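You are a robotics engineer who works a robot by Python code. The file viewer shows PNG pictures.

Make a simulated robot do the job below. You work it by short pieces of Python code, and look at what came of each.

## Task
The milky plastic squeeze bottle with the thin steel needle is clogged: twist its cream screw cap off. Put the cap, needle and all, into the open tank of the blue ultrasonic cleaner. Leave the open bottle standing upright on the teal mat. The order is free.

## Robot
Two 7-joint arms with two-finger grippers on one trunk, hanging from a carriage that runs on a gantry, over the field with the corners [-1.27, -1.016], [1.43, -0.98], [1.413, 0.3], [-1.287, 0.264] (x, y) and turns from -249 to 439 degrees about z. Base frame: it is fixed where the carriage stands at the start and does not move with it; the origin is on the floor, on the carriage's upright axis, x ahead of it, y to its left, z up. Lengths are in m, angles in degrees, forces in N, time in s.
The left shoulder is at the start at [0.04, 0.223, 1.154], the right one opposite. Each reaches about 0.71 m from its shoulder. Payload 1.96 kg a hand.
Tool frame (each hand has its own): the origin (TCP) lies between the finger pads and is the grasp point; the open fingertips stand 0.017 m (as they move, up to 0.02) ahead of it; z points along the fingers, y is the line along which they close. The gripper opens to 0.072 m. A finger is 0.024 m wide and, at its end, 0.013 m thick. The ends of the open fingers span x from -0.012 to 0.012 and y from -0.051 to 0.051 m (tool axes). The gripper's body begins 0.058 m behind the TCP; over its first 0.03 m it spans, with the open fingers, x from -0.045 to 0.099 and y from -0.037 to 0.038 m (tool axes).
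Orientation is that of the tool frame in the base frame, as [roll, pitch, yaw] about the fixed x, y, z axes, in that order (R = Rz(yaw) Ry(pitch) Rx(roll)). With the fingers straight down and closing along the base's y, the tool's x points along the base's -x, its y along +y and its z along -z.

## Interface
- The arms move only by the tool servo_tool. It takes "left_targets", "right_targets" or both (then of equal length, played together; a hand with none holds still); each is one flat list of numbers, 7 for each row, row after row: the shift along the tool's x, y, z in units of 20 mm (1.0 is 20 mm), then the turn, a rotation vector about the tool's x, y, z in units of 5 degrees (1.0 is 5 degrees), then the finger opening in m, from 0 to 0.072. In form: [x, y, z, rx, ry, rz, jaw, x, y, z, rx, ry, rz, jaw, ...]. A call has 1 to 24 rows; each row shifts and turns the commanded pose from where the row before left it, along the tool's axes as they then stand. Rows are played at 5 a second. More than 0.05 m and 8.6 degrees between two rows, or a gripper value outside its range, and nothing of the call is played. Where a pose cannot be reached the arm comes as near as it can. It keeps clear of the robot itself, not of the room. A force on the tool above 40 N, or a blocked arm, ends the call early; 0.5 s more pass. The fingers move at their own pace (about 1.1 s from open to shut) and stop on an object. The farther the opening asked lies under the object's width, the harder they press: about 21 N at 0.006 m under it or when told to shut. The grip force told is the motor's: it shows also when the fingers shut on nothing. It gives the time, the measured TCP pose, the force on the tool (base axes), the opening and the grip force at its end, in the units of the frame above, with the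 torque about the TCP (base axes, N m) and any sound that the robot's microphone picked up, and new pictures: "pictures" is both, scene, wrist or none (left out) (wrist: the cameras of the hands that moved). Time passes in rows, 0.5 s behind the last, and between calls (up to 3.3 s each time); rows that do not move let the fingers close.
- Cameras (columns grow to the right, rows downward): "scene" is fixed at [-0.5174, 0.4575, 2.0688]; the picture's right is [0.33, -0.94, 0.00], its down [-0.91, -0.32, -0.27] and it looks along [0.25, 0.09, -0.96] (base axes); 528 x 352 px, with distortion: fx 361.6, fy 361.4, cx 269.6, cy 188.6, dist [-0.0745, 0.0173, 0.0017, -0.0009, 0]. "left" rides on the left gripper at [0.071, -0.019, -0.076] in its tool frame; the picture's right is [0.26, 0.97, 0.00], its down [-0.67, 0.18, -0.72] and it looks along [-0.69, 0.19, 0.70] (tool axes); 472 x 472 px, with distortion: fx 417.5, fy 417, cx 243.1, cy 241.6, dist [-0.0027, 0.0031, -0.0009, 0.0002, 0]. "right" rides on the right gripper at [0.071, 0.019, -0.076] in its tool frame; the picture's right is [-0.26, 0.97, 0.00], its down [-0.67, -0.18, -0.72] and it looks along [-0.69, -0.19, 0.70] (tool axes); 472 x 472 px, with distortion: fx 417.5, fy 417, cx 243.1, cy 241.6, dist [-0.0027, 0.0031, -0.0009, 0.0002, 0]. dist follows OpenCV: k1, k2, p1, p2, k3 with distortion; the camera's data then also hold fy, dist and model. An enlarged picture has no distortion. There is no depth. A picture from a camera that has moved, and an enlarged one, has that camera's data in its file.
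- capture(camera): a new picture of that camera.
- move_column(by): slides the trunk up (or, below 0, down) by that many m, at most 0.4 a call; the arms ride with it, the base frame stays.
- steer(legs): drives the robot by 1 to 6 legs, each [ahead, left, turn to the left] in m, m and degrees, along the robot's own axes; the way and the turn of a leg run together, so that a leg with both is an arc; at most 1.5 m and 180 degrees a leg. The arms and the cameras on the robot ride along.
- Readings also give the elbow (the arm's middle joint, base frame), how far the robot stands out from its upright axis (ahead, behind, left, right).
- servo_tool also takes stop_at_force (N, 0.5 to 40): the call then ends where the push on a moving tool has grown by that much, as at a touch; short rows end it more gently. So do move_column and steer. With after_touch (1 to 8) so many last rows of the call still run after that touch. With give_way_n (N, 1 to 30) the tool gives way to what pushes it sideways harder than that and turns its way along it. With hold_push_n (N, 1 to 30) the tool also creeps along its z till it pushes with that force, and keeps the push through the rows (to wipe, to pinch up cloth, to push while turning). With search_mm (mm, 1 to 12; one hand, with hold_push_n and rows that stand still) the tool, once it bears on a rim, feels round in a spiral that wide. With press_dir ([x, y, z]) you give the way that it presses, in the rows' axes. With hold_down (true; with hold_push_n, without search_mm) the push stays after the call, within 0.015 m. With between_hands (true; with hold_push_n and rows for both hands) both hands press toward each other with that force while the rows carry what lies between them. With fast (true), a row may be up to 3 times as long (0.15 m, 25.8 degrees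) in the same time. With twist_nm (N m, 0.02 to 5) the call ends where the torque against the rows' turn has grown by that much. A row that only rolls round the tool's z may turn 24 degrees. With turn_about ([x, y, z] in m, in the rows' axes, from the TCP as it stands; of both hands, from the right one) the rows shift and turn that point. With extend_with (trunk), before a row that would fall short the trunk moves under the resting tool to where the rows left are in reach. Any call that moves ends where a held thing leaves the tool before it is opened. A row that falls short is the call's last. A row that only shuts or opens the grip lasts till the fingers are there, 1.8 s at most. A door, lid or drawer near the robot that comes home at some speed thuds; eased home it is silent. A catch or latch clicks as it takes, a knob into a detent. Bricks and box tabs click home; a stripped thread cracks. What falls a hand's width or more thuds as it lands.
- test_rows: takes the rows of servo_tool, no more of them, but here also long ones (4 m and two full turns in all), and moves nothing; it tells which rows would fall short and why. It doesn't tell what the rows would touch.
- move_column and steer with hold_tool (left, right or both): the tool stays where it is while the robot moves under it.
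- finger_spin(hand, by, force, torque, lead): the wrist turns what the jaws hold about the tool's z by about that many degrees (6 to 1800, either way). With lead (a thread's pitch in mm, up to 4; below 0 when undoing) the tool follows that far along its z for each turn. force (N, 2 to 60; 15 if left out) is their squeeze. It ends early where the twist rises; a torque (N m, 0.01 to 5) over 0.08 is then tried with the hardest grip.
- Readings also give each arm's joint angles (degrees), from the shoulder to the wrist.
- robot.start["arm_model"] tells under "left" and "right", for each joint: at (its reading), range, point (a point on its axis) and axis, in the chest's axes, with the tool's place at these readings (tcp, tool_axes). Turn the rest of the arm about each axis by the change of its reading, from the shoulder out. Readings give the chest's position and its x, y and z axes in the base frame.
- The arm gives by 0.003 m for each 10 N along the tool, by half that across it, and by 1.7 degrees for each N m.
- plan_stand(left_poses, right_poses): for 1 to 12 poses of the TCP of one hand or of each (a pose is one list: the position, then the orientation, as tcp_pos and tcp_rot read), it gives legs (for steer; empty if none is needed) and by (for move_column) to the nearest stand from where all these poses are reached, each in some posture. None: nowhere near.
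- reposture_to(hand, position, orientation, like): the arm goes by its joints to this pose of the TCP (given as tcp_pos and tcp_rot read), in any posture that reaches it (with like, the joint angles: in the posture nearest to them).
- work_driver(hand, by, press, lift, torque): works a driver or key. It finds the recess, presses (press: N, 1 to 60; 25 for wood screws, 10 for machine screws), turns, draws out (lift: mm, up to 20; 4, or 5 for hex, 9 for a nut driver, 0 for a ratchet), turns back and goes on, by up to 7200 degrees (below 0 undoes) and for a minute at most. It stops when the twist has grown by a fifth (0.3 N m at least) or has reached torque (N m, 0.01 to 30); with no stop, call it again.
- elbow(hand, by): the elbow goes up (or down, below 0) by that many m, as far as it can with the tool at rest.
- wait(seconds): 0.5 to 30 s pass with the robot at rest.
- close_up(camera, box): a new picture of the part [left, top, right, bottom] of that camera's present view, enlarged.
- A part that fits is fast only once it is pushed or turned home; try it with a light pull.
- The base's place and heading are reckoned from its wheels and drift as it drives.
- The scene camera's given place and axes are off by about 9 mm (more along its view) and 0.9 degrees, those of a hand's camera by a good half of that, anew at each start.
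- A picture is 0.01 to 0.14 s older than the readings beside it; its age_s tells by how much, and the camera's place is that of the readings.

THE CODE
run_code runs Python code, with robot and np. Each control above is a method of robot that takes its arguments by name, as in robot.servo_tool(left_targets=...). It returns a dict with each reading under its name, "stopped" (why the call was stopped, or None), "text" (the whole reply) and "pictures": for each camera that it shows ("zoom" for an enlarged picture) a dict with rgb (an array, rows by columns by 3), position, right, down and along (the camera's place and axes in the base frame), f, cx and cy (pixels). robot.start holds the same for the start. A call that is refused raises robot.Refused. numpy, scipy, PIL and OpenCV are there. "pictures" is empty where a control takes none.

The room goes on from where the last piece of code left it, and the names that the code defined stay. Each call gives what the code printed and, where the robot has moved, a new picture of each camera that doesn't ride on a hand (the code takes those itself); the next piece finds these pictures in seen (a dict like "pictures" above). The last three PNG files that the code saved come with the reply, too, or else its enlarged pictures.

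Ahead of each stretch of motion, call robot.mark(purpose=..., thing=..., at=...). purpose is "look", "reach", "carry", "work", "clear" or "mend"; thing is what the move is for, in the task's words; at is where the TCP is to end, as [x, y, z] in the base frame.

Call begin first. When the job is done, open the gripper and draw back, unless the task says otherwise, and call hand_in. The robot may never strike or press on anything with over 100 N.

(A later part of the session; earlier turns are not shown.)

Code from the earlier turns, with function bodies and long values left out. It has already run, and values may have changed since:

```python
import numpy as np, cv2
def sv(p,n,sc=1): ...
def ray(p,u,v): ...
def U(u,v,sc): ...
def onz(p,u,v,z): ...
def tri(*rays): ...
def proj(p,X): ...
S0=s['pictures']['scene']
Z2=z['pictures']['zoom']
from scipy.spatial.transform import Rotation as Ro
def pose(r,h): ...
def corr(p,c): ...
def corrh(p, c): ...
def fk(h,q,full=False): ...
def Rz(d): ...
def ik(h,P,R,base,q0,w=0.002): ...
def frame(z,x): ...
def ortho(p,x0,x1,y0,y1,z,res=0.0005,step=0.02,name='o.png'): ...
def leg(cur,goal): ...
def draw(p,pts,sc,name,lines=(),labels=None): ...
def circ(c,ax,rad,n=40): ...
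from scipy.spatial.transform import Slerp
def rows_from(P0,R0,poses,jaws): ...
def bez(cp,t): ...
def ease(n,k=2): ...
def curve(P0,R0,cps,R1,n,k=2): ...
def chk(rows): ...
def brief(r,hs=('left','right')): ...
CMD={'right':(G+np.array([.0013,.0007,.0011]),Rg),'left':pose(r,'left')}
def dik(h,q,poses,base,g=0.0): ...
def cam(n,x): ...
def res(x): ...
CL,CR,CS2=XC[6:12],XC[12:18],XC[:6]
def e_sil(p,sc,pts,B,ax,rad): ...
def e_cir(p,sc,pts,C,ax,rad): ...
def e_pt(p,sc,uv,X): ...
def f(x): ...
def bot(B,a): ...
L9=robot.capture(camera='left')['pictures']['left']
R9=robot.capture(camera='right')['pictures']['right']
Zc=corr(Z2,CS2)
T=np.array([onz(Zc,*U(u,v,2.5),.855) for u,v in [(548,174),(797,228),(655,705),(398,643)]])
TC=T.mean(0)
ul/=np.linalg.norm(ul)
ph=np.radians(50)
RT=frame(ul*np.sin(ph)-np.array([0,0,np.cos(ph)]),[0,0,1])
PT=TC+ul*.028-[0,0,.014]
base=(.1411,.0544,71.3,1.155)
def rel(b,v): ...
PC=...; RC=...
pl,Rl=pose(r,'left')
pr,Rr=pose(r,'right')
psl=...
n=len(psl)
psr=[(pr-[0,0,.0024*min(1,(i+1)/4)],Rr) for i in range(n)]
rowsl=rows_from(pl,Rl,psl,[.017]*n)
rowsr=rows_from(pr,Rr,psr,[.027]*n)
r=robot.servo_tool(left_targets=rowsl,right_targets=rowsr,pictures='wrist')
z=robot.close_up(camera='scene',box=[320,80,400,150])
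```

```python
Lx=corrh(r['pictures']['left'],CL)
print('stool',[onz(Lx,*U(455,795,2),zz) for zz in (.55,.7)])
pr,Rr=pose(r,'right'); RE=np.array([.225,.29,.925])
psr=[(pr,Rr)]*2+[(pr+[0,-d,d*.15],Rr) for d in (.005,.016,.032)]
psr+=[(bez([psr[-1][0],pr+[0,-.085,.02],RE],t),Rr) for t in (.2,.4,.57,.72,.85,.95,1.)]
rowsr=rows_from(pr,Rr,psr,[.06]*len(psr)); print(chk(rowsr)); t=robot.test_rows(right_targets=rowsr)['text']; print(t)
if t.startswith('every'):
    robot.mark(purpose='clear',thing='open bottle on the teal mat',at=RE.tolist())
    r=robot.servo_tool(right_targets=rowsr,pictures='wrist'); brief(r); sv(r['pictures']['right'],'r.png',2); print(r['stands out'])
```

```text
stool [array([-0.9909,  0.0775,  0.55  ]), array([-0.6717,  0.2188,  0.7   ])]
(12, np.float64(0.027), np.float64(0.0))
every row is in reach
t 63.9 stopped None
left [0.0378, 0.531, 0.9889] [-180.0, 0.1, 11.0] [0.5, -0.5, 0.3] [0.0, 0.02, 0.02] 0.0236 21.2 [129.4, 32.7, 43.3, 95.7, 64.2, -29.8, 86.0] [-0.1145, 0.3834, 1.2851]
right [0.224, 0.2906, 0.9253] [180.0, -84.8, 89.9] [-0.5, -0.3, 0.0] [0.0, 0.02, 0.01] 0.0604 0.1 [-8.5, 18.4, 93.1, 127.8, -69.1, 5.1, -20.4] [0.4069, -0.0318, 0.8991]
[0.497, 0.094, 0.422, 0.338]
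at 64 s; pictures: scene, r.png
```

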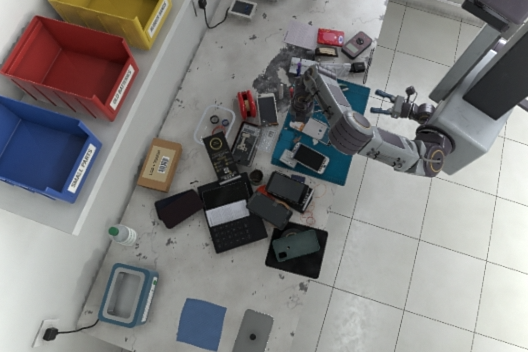

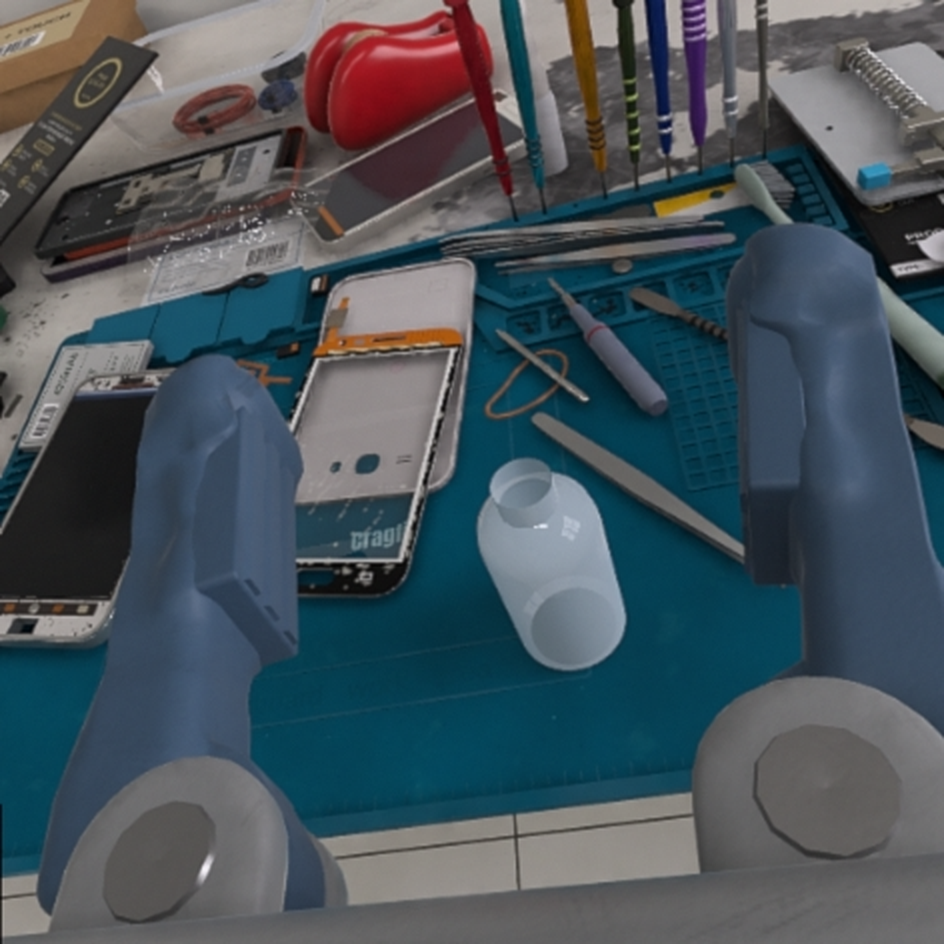

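```python
robot.mark(purpose='carry',thing='cream screw cap with needle',at=PT.tolist())
r=robot.steer(legs=[leg(r['robot x, y, heading'],(-.72,.25,40))]); brief(r); print(r['robot x, y, heading'],r['chest position'])
L11=robot.capture(camera='left')['pictures']['left']; sv(L11,'l.png',2)
```

```text
t 69.0 stopped None
left [-0.5668, 0.7198, 0.9887] [-179.9, 0.1, -21.0] [0.3, 0.7, -0.4] [0.0, -0.03, -0.03] 0.0236 20.9 [129.4, 32.7, 43.3, 95.7, 64.2, -29.8, 86.0] [-0.771, 0.6749, 1.2847]
right [-0.5363, 0.4159, 0.9243] [-179.2, -84.9, 57.1] [0.9, 0.2, 0.5] [-0.01, 0.01, -0.02] 0.0604 0.1 [-8.5, 18.4, 93.1, 127.7, -69.1, 5.0, -20.3] [-0.5526, 0.0446, 0.9024]
[-0.7328, 0.2577, 39.1] [-0.731, 0.26, 1.1552]
at 69 s; pictures: scene, l.png
```

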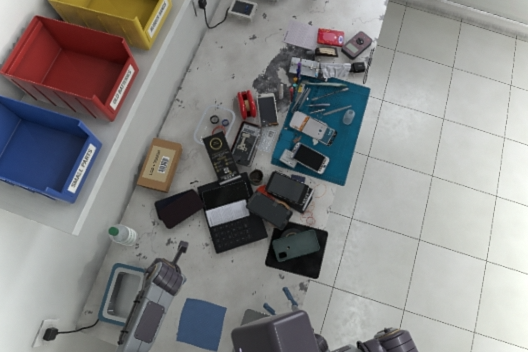

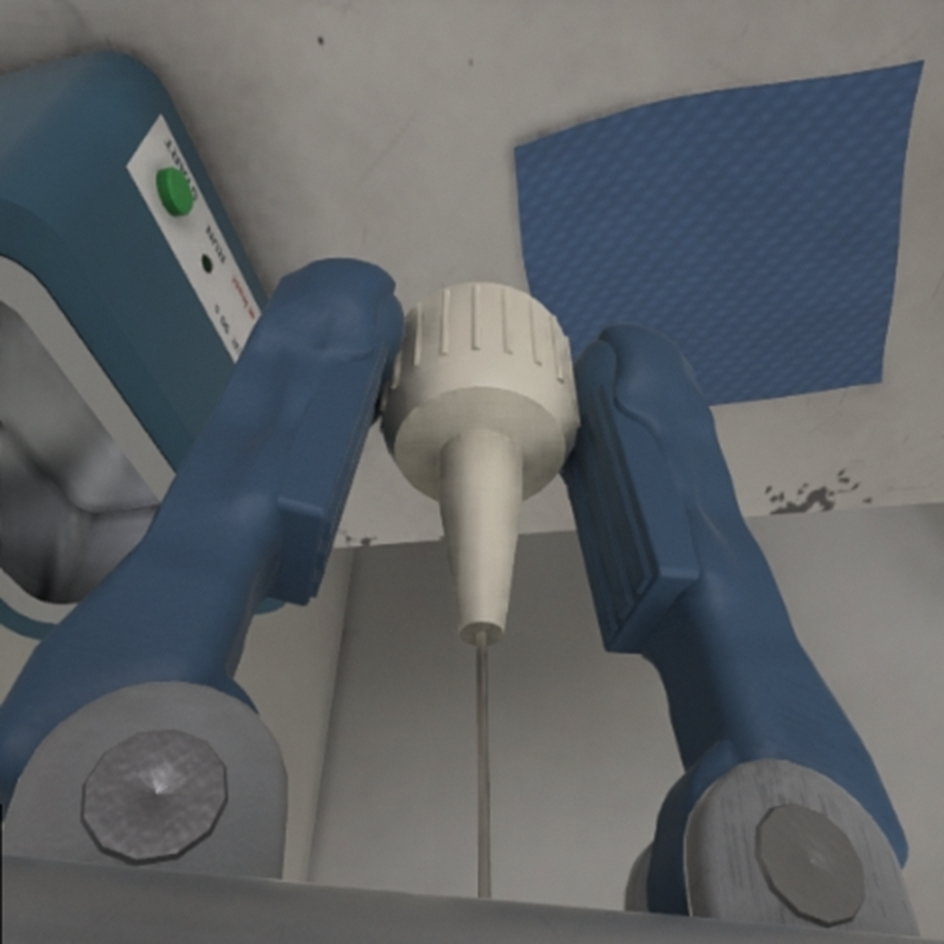

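```python
Lx=corrh(L11,CL); ds=[]
for a_,b_ in [((321,40),(1155,267)),((470,62),(1282,355)),((514,149),(1281,460))]:
    d=onz(Lx,*U(*a_,2),.75)-onz(Zc,*U(*b_,2.5),.75); ds.append(d); print(d)
d=np.mean(ds,0); assert np.linalg.norm(d)<.03
PT2=PT+d; pre=PT2+[0,0,.075]
pl,Rl=pose(r,'left'); n=13
psl=curve(pl,Rl,[pre+[0,0,.06],pre],RT,n,2); rowsl=rows_from(pl,Rl,psl,[.017]*n); print(chk(rowsl))
t=robot.test_rows(left_targets=rows_from(pl,Rl,psl+[(PT2,RT)],[.017]*(n+1)))['text']; print(t)
if t.startswith('every'):
    r=robot.servo_tool(left_targets=rowsl,pictures='wrist'); brief(r,['left']); print(pre); CMD['left']=(pre,RT)
    L12=r['pictures']['left']; sv(L12,'r.png',2); draw(corrh(L12,CL),[],2,'l.png',[list(T+d)+[T[0]+d]])
```

```text
[-0.0032  0.0007  0.    ]
[-0.0029  0.0008  0.    ]
[-0.0047  0.0001  0.    ]
(13, np.float64(0.0301), np.float64(4.99))
every row is in reach
t 72.1 stopped None
left [-0.6598, 0.8969, 0.9163] [-180.0, -49.9, 6.7] [0.5, 0.1, 0.3] [0.0, -0.04, -0.02] 0.0236 21.0 [112.3, 78.6, 39.8, 79.5, 14.1, -29.7, 76.0] [-0.9451, 0.697, 1.1619]
[-0.66    0.8972  0.916 ]
at 72 s; pictures: scene, r.png, l.png
```

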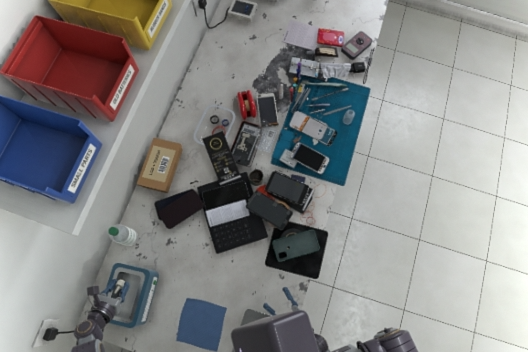

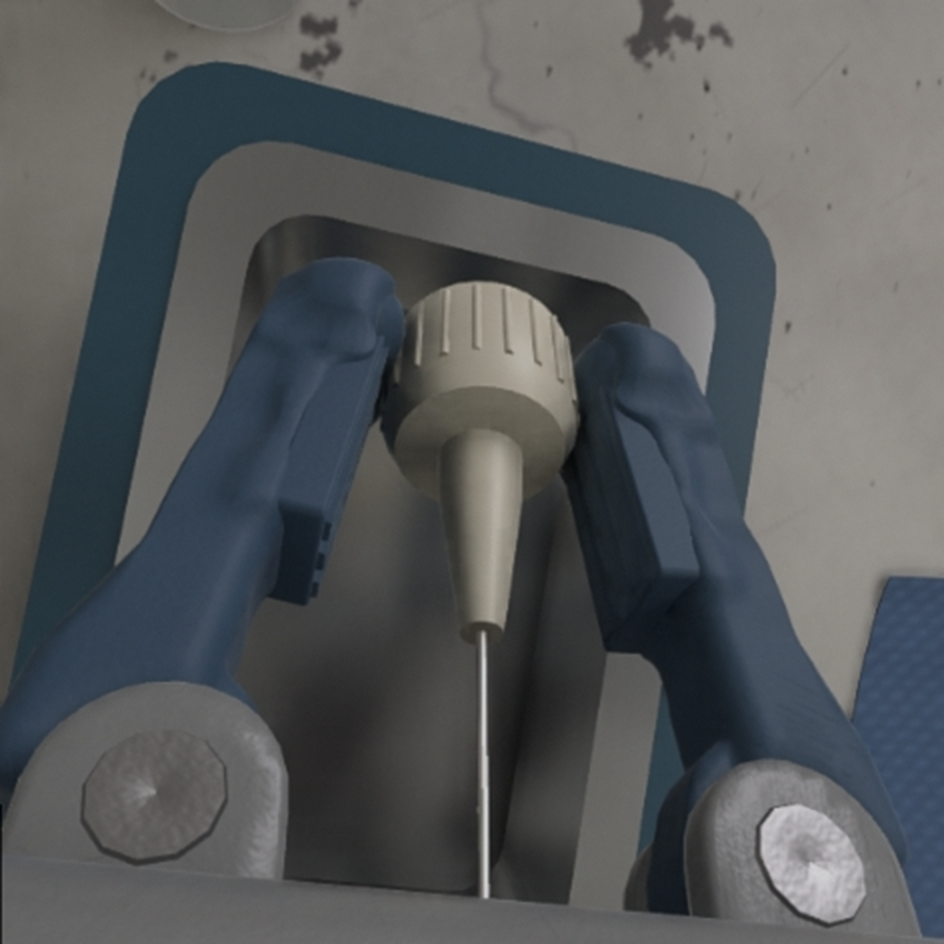

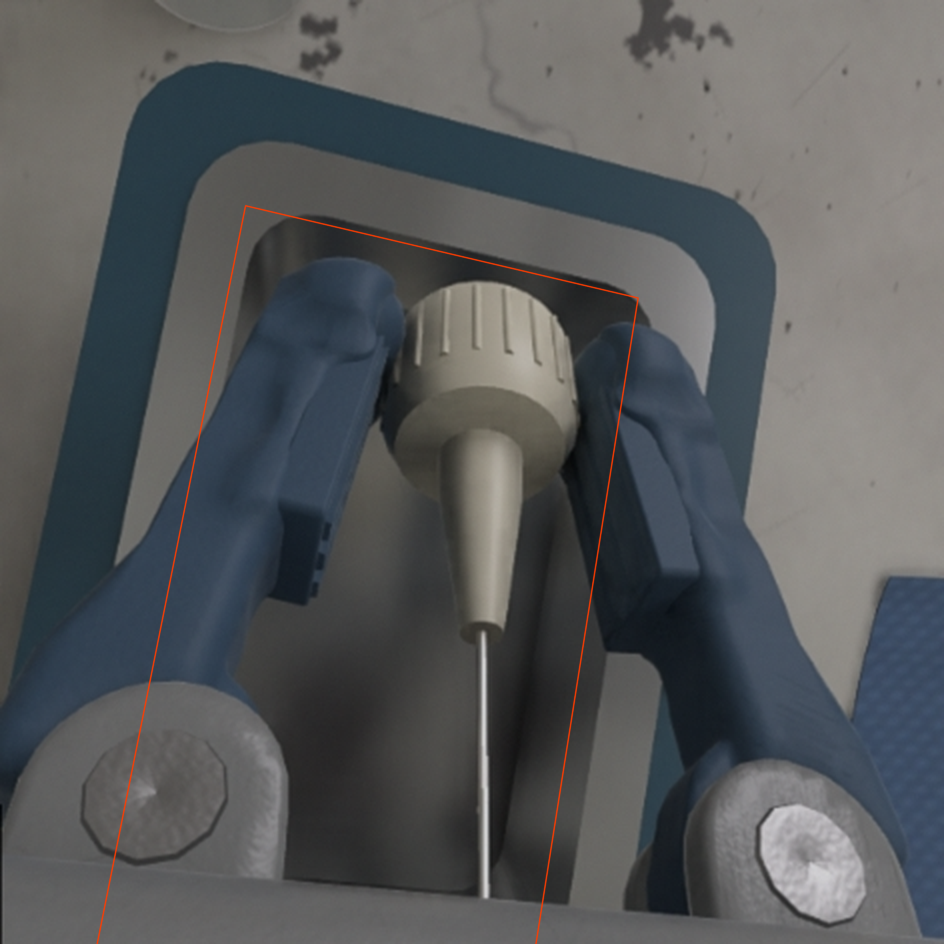

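```python
La,Lb=corrh(L11,CL),corrh(L12,CL); vl=np.cross([0,0,1],ul)
for a_,b_ in [((321,40),(788,327)),((470,62),(872,483)),((514,149),(888,576))]: print(tri(ray(La,*U(*a_,2)),ray(Lb,*U(*b_,2))))
p,R=pose(r,'left')
def uv_(c,q,z,sc=2): X=onz(c,*U(*q,sc),z)-p; return np.round([X@ul,X@vl],4)
for z in (.845,.855,.865):
    print(z,'inner front',[uv_(La,q,z) for q in[(40,338),(158,500)]],[uv_(Lb,q,z) for q in[(605,660),(570,900)]])
    print('   grey front',[uv_(La,q,z) for q in[(58,303),(173,468)]],[uv_(Lb,q,z) for q in[(715,320),(661,690)]],'grey back',[uv_(Lb,q,z) for q in[(186,215),(118,555)]],'end',[uv_(Lb,q,z) for q in[(330,216),(600,282)]],'far end',uv_(La,(68,603),z))
    print('   scene grey',[uv_(Zc,q,z,2.5) for q in[(828,260),(705,690),(500,190),(364,630)]])
z=robot.close_up(camera='scene',box=[75,255,175,352]); Z13=z['pictures']['zoom']; sv(Z13,'z.png',2.5)
z=robot.close_up(camera='scene',box=[95,258,161,324]); Z14=z['pictures']['zoom']; sv(Z14,'z2.png',2.5)
```

```text
(array([-0.5798,  0.7805,  0.7746]), [np.float64(0.009076993271246465), np.float64(0.009076993271246538)])
(array([-0.6065,  0.7286,  0.7507]), [np.float64(0.0005924662406675316), np.float64(0.0005924662406673975)])
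(array([-0.6376,  0.7156,  0.7539]), [np.float64(0.0002982527211507351), np.float64(0.00029825272115068896)])
0.845 inner front [array([ 0.014 , -0.0292]), array([-0.0639, -0.0281])] [array([-0.0336, -0.0487]), array([-0.0841, -0.0493])]
   grey front [array([ 0.0246, -0.0426]), array([-0.0491, -0.0423])] [array([ 0.0448, -0.0619]), array([-0.0383, -0.0624])] grey back [array([0.0407, 0.0524]), array([-0.0276,  0.0521])] end [array([0.0474, 0.025 ]), array([ 0.0471, -0.034 ])] far end [-0.1173  0.0448]
   scene grey [array([ 0.0381, -0.0495]), array([-0.0898, -0.0508]), array([0.0374, 0.0564]), array([-0.0945,  0.0548])]
0.855 inner front [array([ 0.0198, -0.0373]), array([-0.0546, -0.0362])] [array([-0.0325, -0.0449]), array([-0.0801, -0.0455])]
   grey front [array([ 0.0298, -0.05  ]), array([-0.0404, -0.0497])] [array([ 0.0413, -0.0573]), array([-0.0369, -0.0578])] grey back [array([0.0375, 0.0503]), array([-0.0268,  0.05  ])] end [array([0.0437, 0.0245]), array([ 0.0435, -0.0311])] far end [-0.1055  0.0333]
   scene grey [array([ 0.0385, -0.0528]), array([-0.0884, -0.0541]), array([0.0378, 0.0522]), array([-0.0931,  0.0507])]
0.865 inner front [array([ 0.0255, -0.0454]), array([-0.0452, -0.0444])] [array([-0.0314, -0.0411]), array([-0.0761, -0.0417])]
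   grey front [array([ 0.0351, -0.0575]), array([-0.0318, -0.0572])] [array([ 0.0378, -0.0528]), array([-0.0355, -0.0532])] grey back [array([0.0342, 0.0482]), array([-0.0261,  0.048 ])] end [array([0.0401, 0.024 ]), array([ 0.0399, -0.0281])] far end [-0.0937  0.0219]
   scene grey [array([ 0.0389, -0.056 ]), array([-0.0869, -0.0574]), array([0.0382, 0.0481]), array([-0.0916,  0.0465])]
at 72 s; pictures: z.png, z2.png
```

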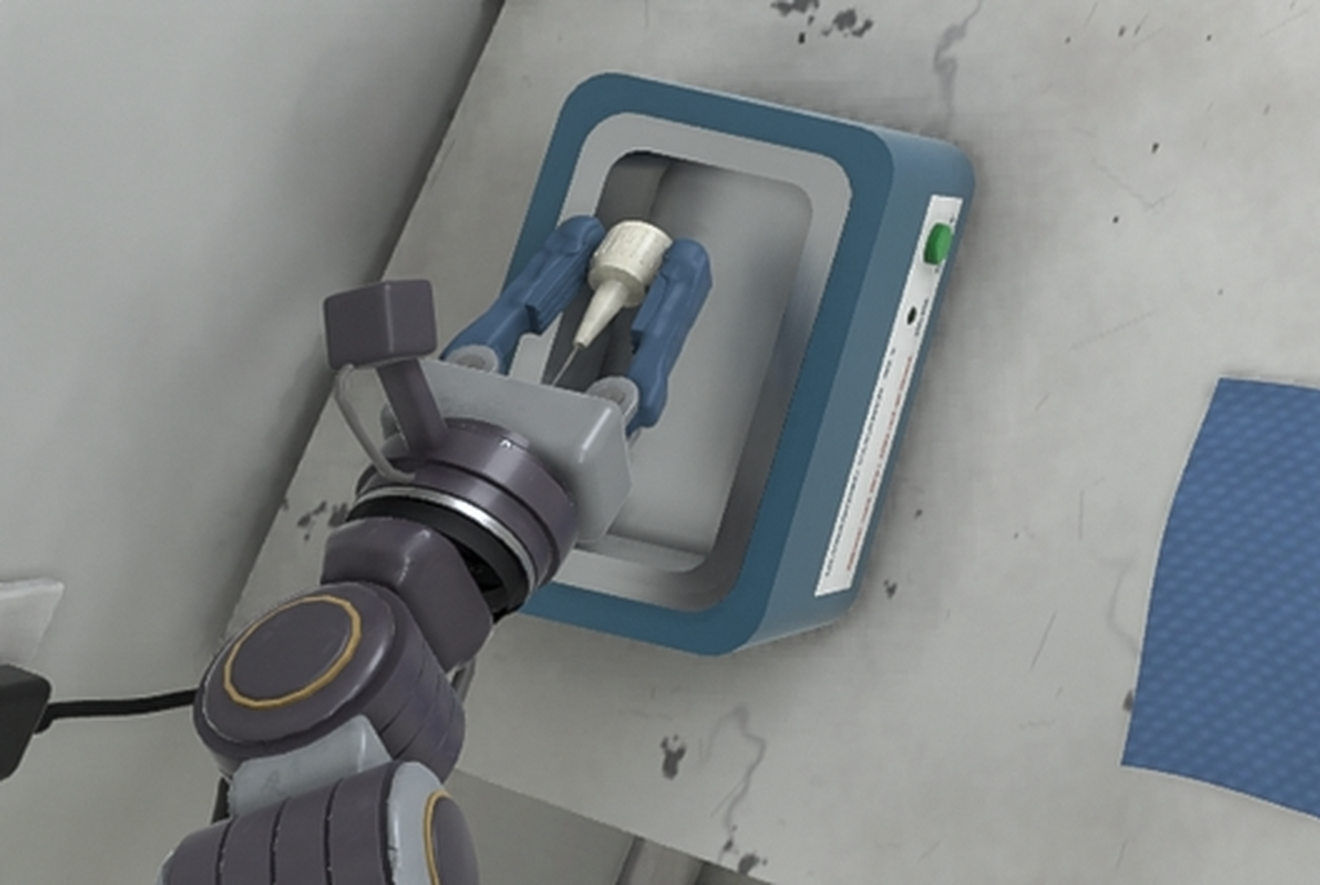

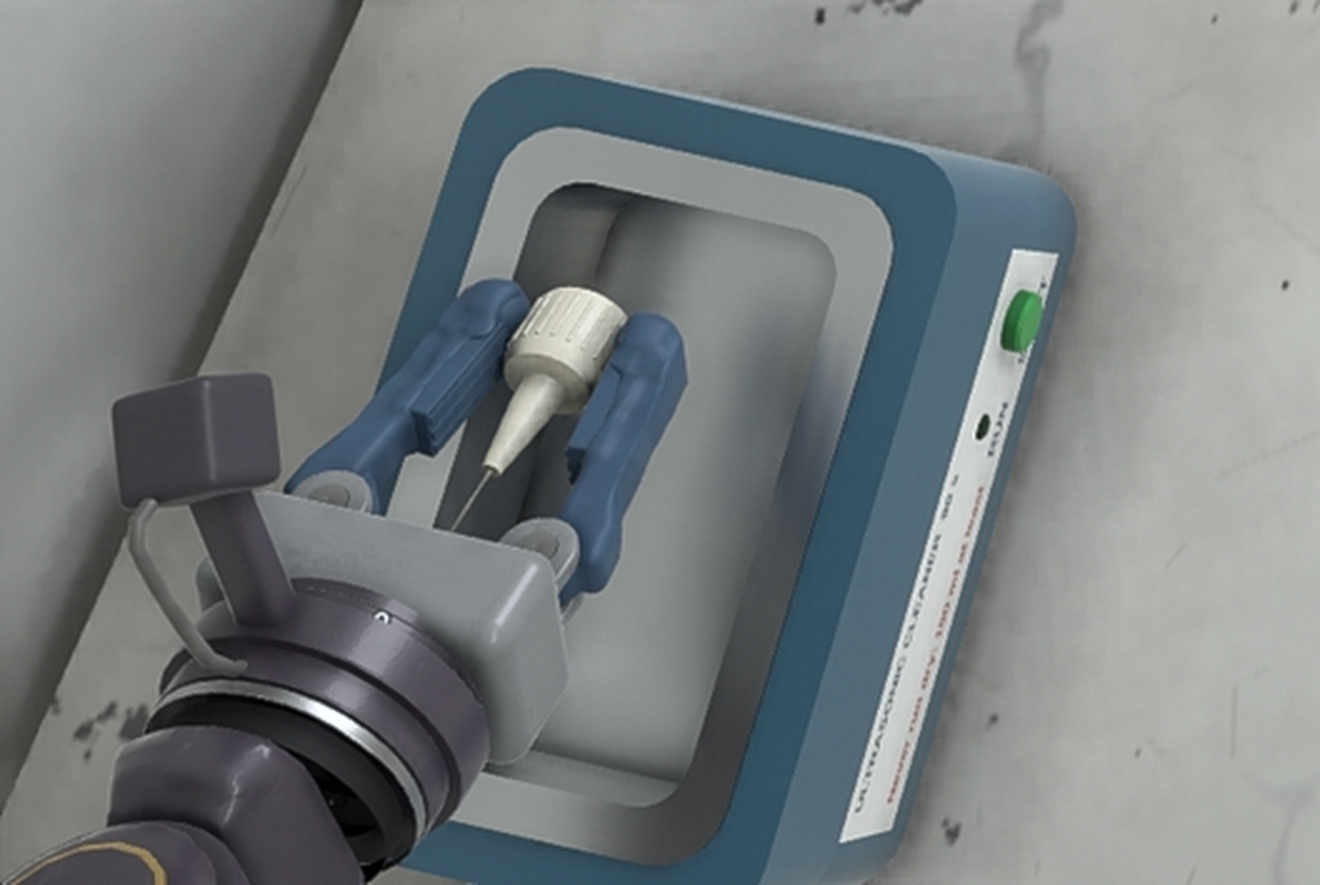

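```python
pl,Rl=pose(r,'left'); PF=pl+ul*.005-vl*.003; PF[2]=.846
psl=curve(pl,Rl,[np.array([PF[0],PF[1],.89]),PF],Rl,14,1); rowsl=rows_from(pl,Rl,psl,[.017]*len(psl)); print(chk(rowsl))
robot.mark(purpose='carry',thing='cream screw cap with needle',at=PF.tolist())
r=robot.servo_tool(left_targets=rowsl,stop_at_force=3,pictures='wrist'); brief(r,['left']); print(PF)
sv(r['pictures']['left'],'l.png',2)
z=robot.close_up(camera='scene',box=[95,258,161,324]); sv(z['pictures']['zoom'],'z2.png',2.5)
```

```text
(14, np.float64(0.0064), np.float64(0.0))
t 75.8 stopped None
left [-0.6548, 0.895, 0.8445] [-180.0, -49.9, 6.7] [-0.6, 0.4, 0.1] [0.01, 0.02, 0.0] 0.0236 20.8 [89.6, 70.0, 42.5, 69.9, -7.9, -29.4, 84.4] [-0.9128, 0.708, 1.1324]
[-0.6545  0.8945  0.846 ]
at 76 s; pictures: scene, l.png, z2.png
```

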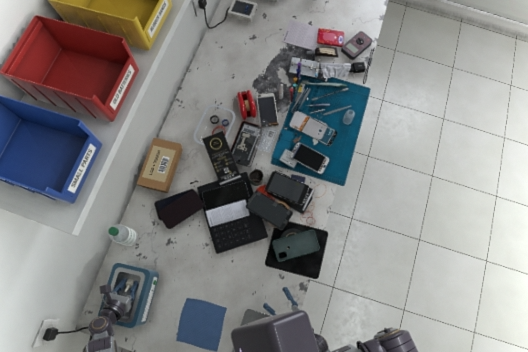

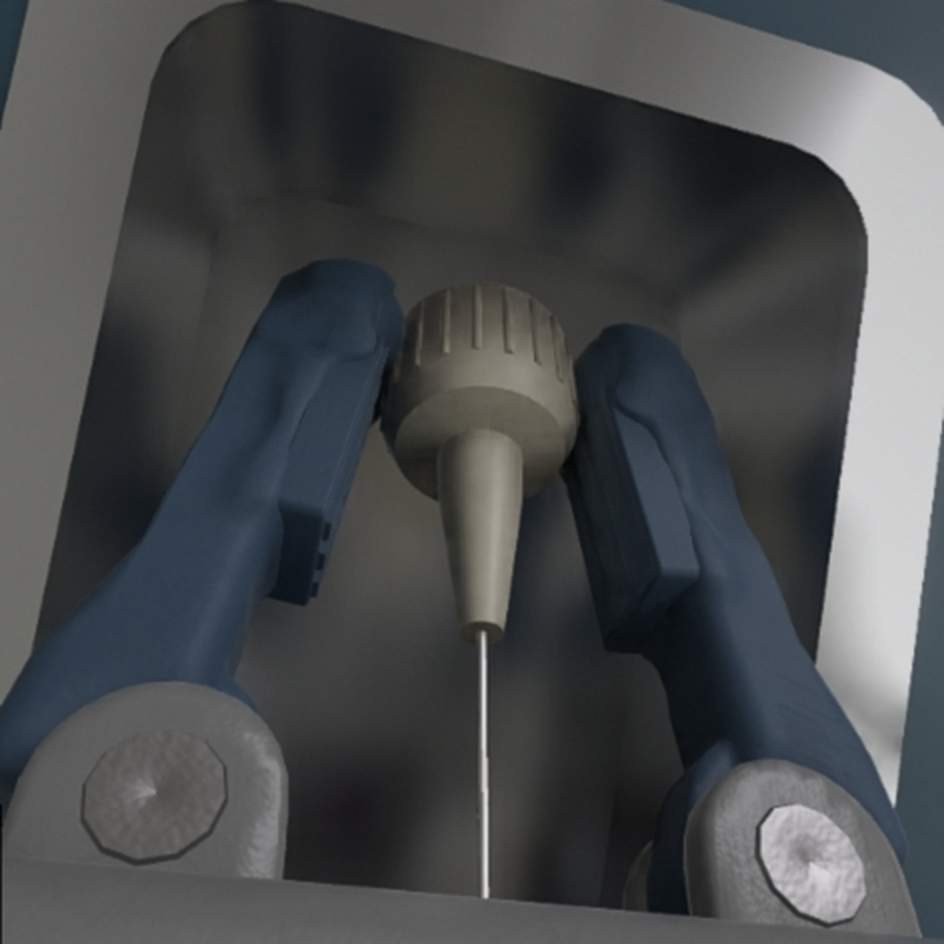

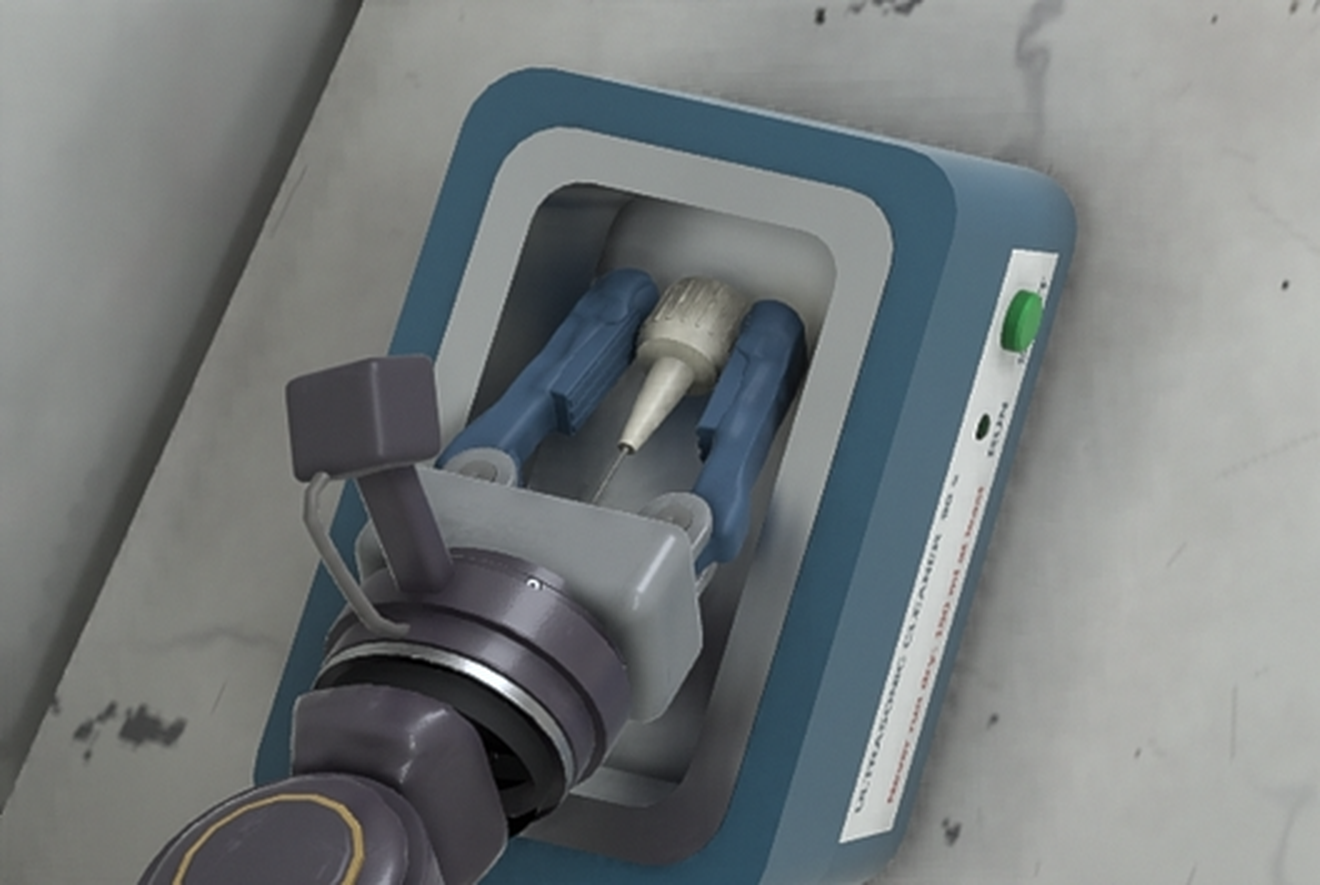

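```python
pl,Rl=pose(r,'left'); LE=np.array([-.62,.74,.97])
robot.mark(purpose='clear',thing='cream screw cap in the tank',at=LE.tolist())
r=robot.servo_tool(left_targets=[0,0,0,0,0,0,.036],pictures='wrist'); print(r['text'][-160:]); brief(r,['left']); sv(r['pictures']['left'],'l.png',1.5)
if r['stopped'] is None and r['left_grip_width']>.032:
    psl=[(pl+[0,0,d_],Rl) for d_ in (.008,.024,.046)]
    psl+=[(bez([psl[-1][0],pl+[0,0,.125],LE],t),Rl) for t in (.16,.32,.48,.63,.76,.87,.955,1.)]
    rowsl=rows_from(pl,Rl,psl,[.036]*5+[.06]*6); print(chk(rowsl))
    r=robot.servo_tool(left_targets=rowsl); brief(r)
    z=robot.close_up(camera='scene',box=[85,255,175,335]); sv(z['pictures']['zoom'],'z2.png',2.5)
    z=robot.close_up(camera='scene',box=[265,75,385,190]); sv(z['pictures']['zoom'],'z4.png',2.5)
```

```text
1]
stands out: [0.497, 0.094, 0.567, 0.337]
chest position: [-0.7312, 0.26, 1.1552]
chest axes: [[0.7741, 0.6331, 0.0], [-0.6331, 0.7741, 0.0], [0.0, 0.0, 1.0]]
t 76.3 stopped None
left [-0.6548, 0.8949, 0.8443] [-180.0, -49.9, 6.7] [-0.3, 0.1, -0.1] [0.0, 0.04, -0.01] 0.0365 0.1 [89.5, 70.0, 42.5, 69.9, -8.0, -29.5, 84.4] [-0.9083, 0.7068, 1.1325]
(11, np.float64(0.0294), np.float64(0.0))
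t 79.1 stopped None
left [-0.62, 0.7392, 0.9716] [-179.6, -49.9, 6.6] [0.5, 1.2, -0.7] [0.03, -0.02, 0.01] 0.0603 0.1 [130.5, 96.8, 45.3, 125.7, 39.1, 2.8, 84.0] [-1.0037, 0.663, 1.1304]
right [-0.5365, 0.416, 0.9243] [-179.2, -84.9, 57.0] [0.0, 0.9, 0.3] [-0.01, 0.0, 0.01] 0.0604 0.1 [-8.5, 18.4, 93.1, 127.7, -69.1, 5.0, -20.3] [-0.5526, 0.0446, 0.9024]
at 79 s; pictures: scene, l.png, z2.png, z4.png
```

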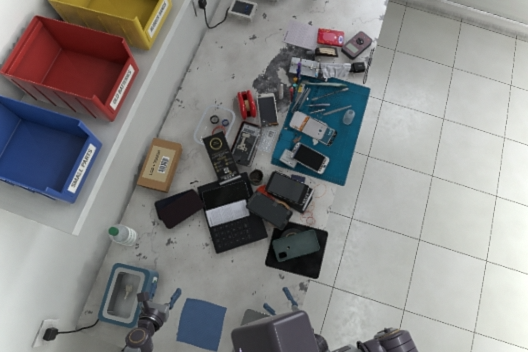

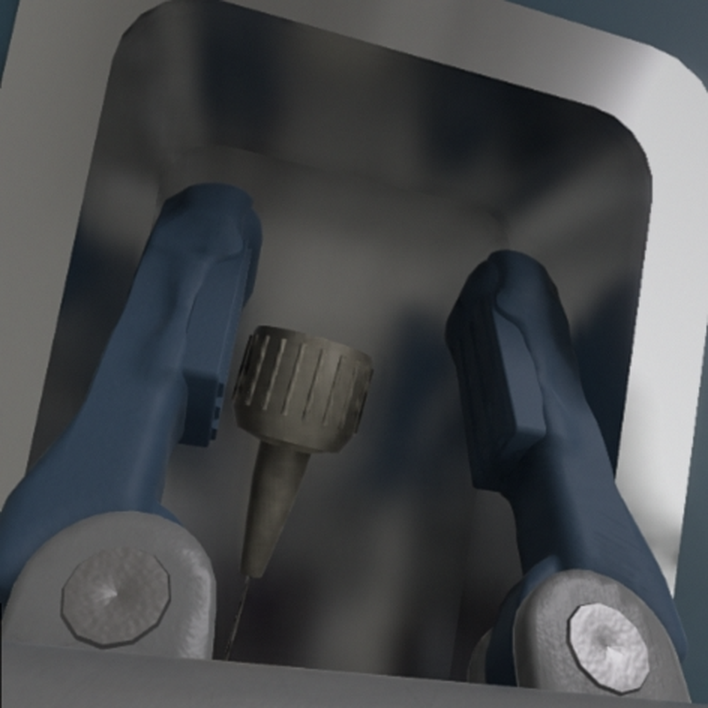

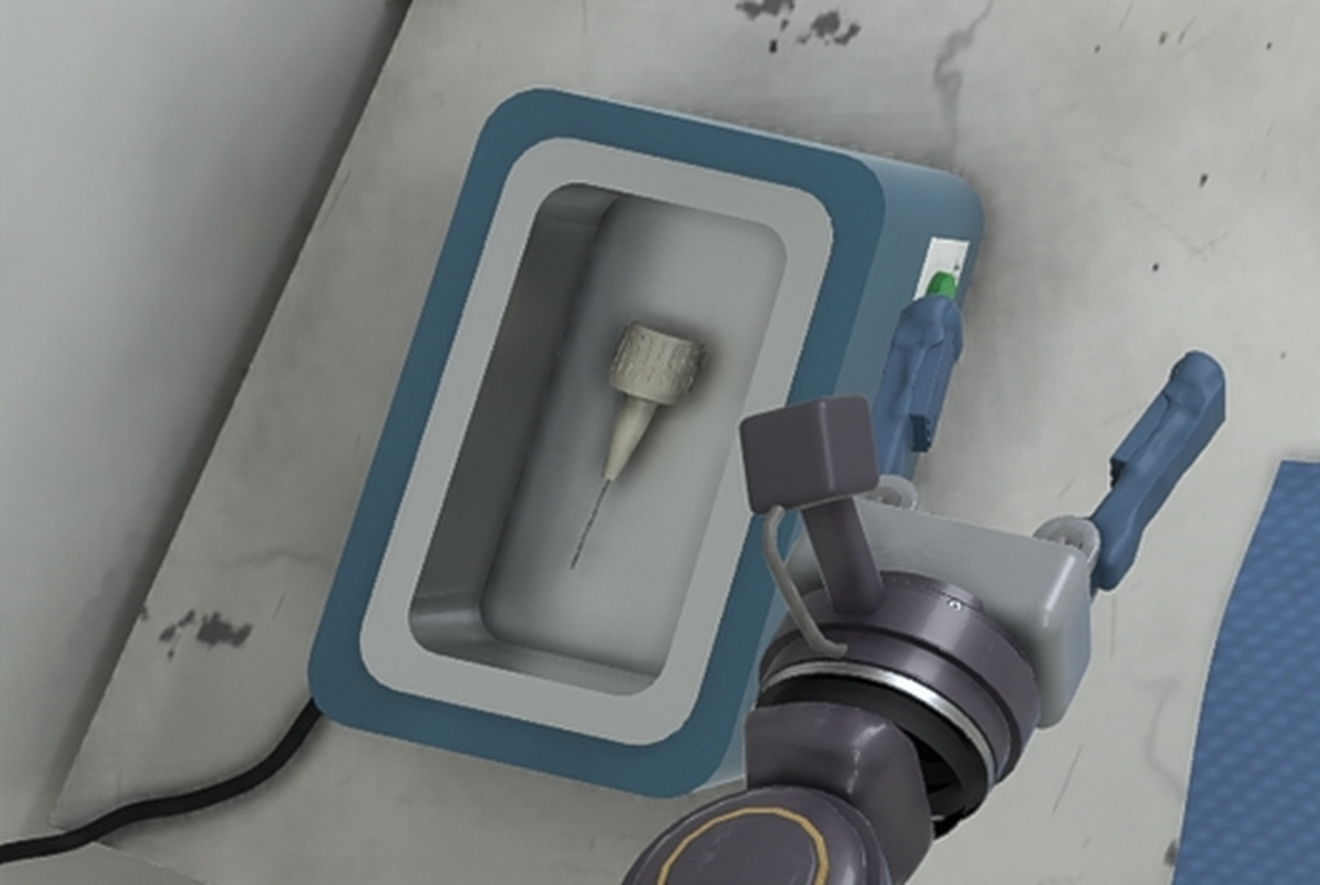

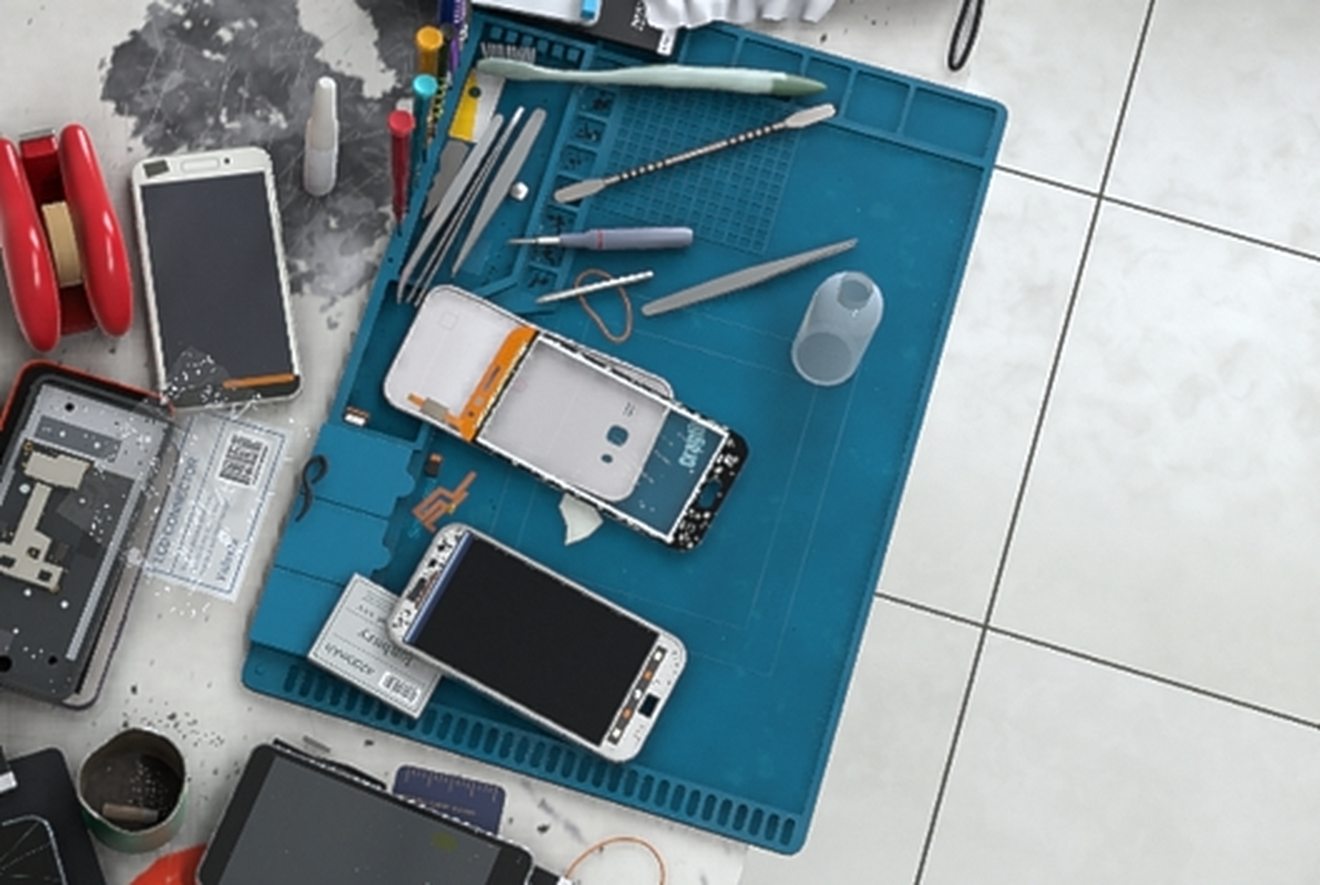

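Request:
hand_in()

```text
Handed in.
```

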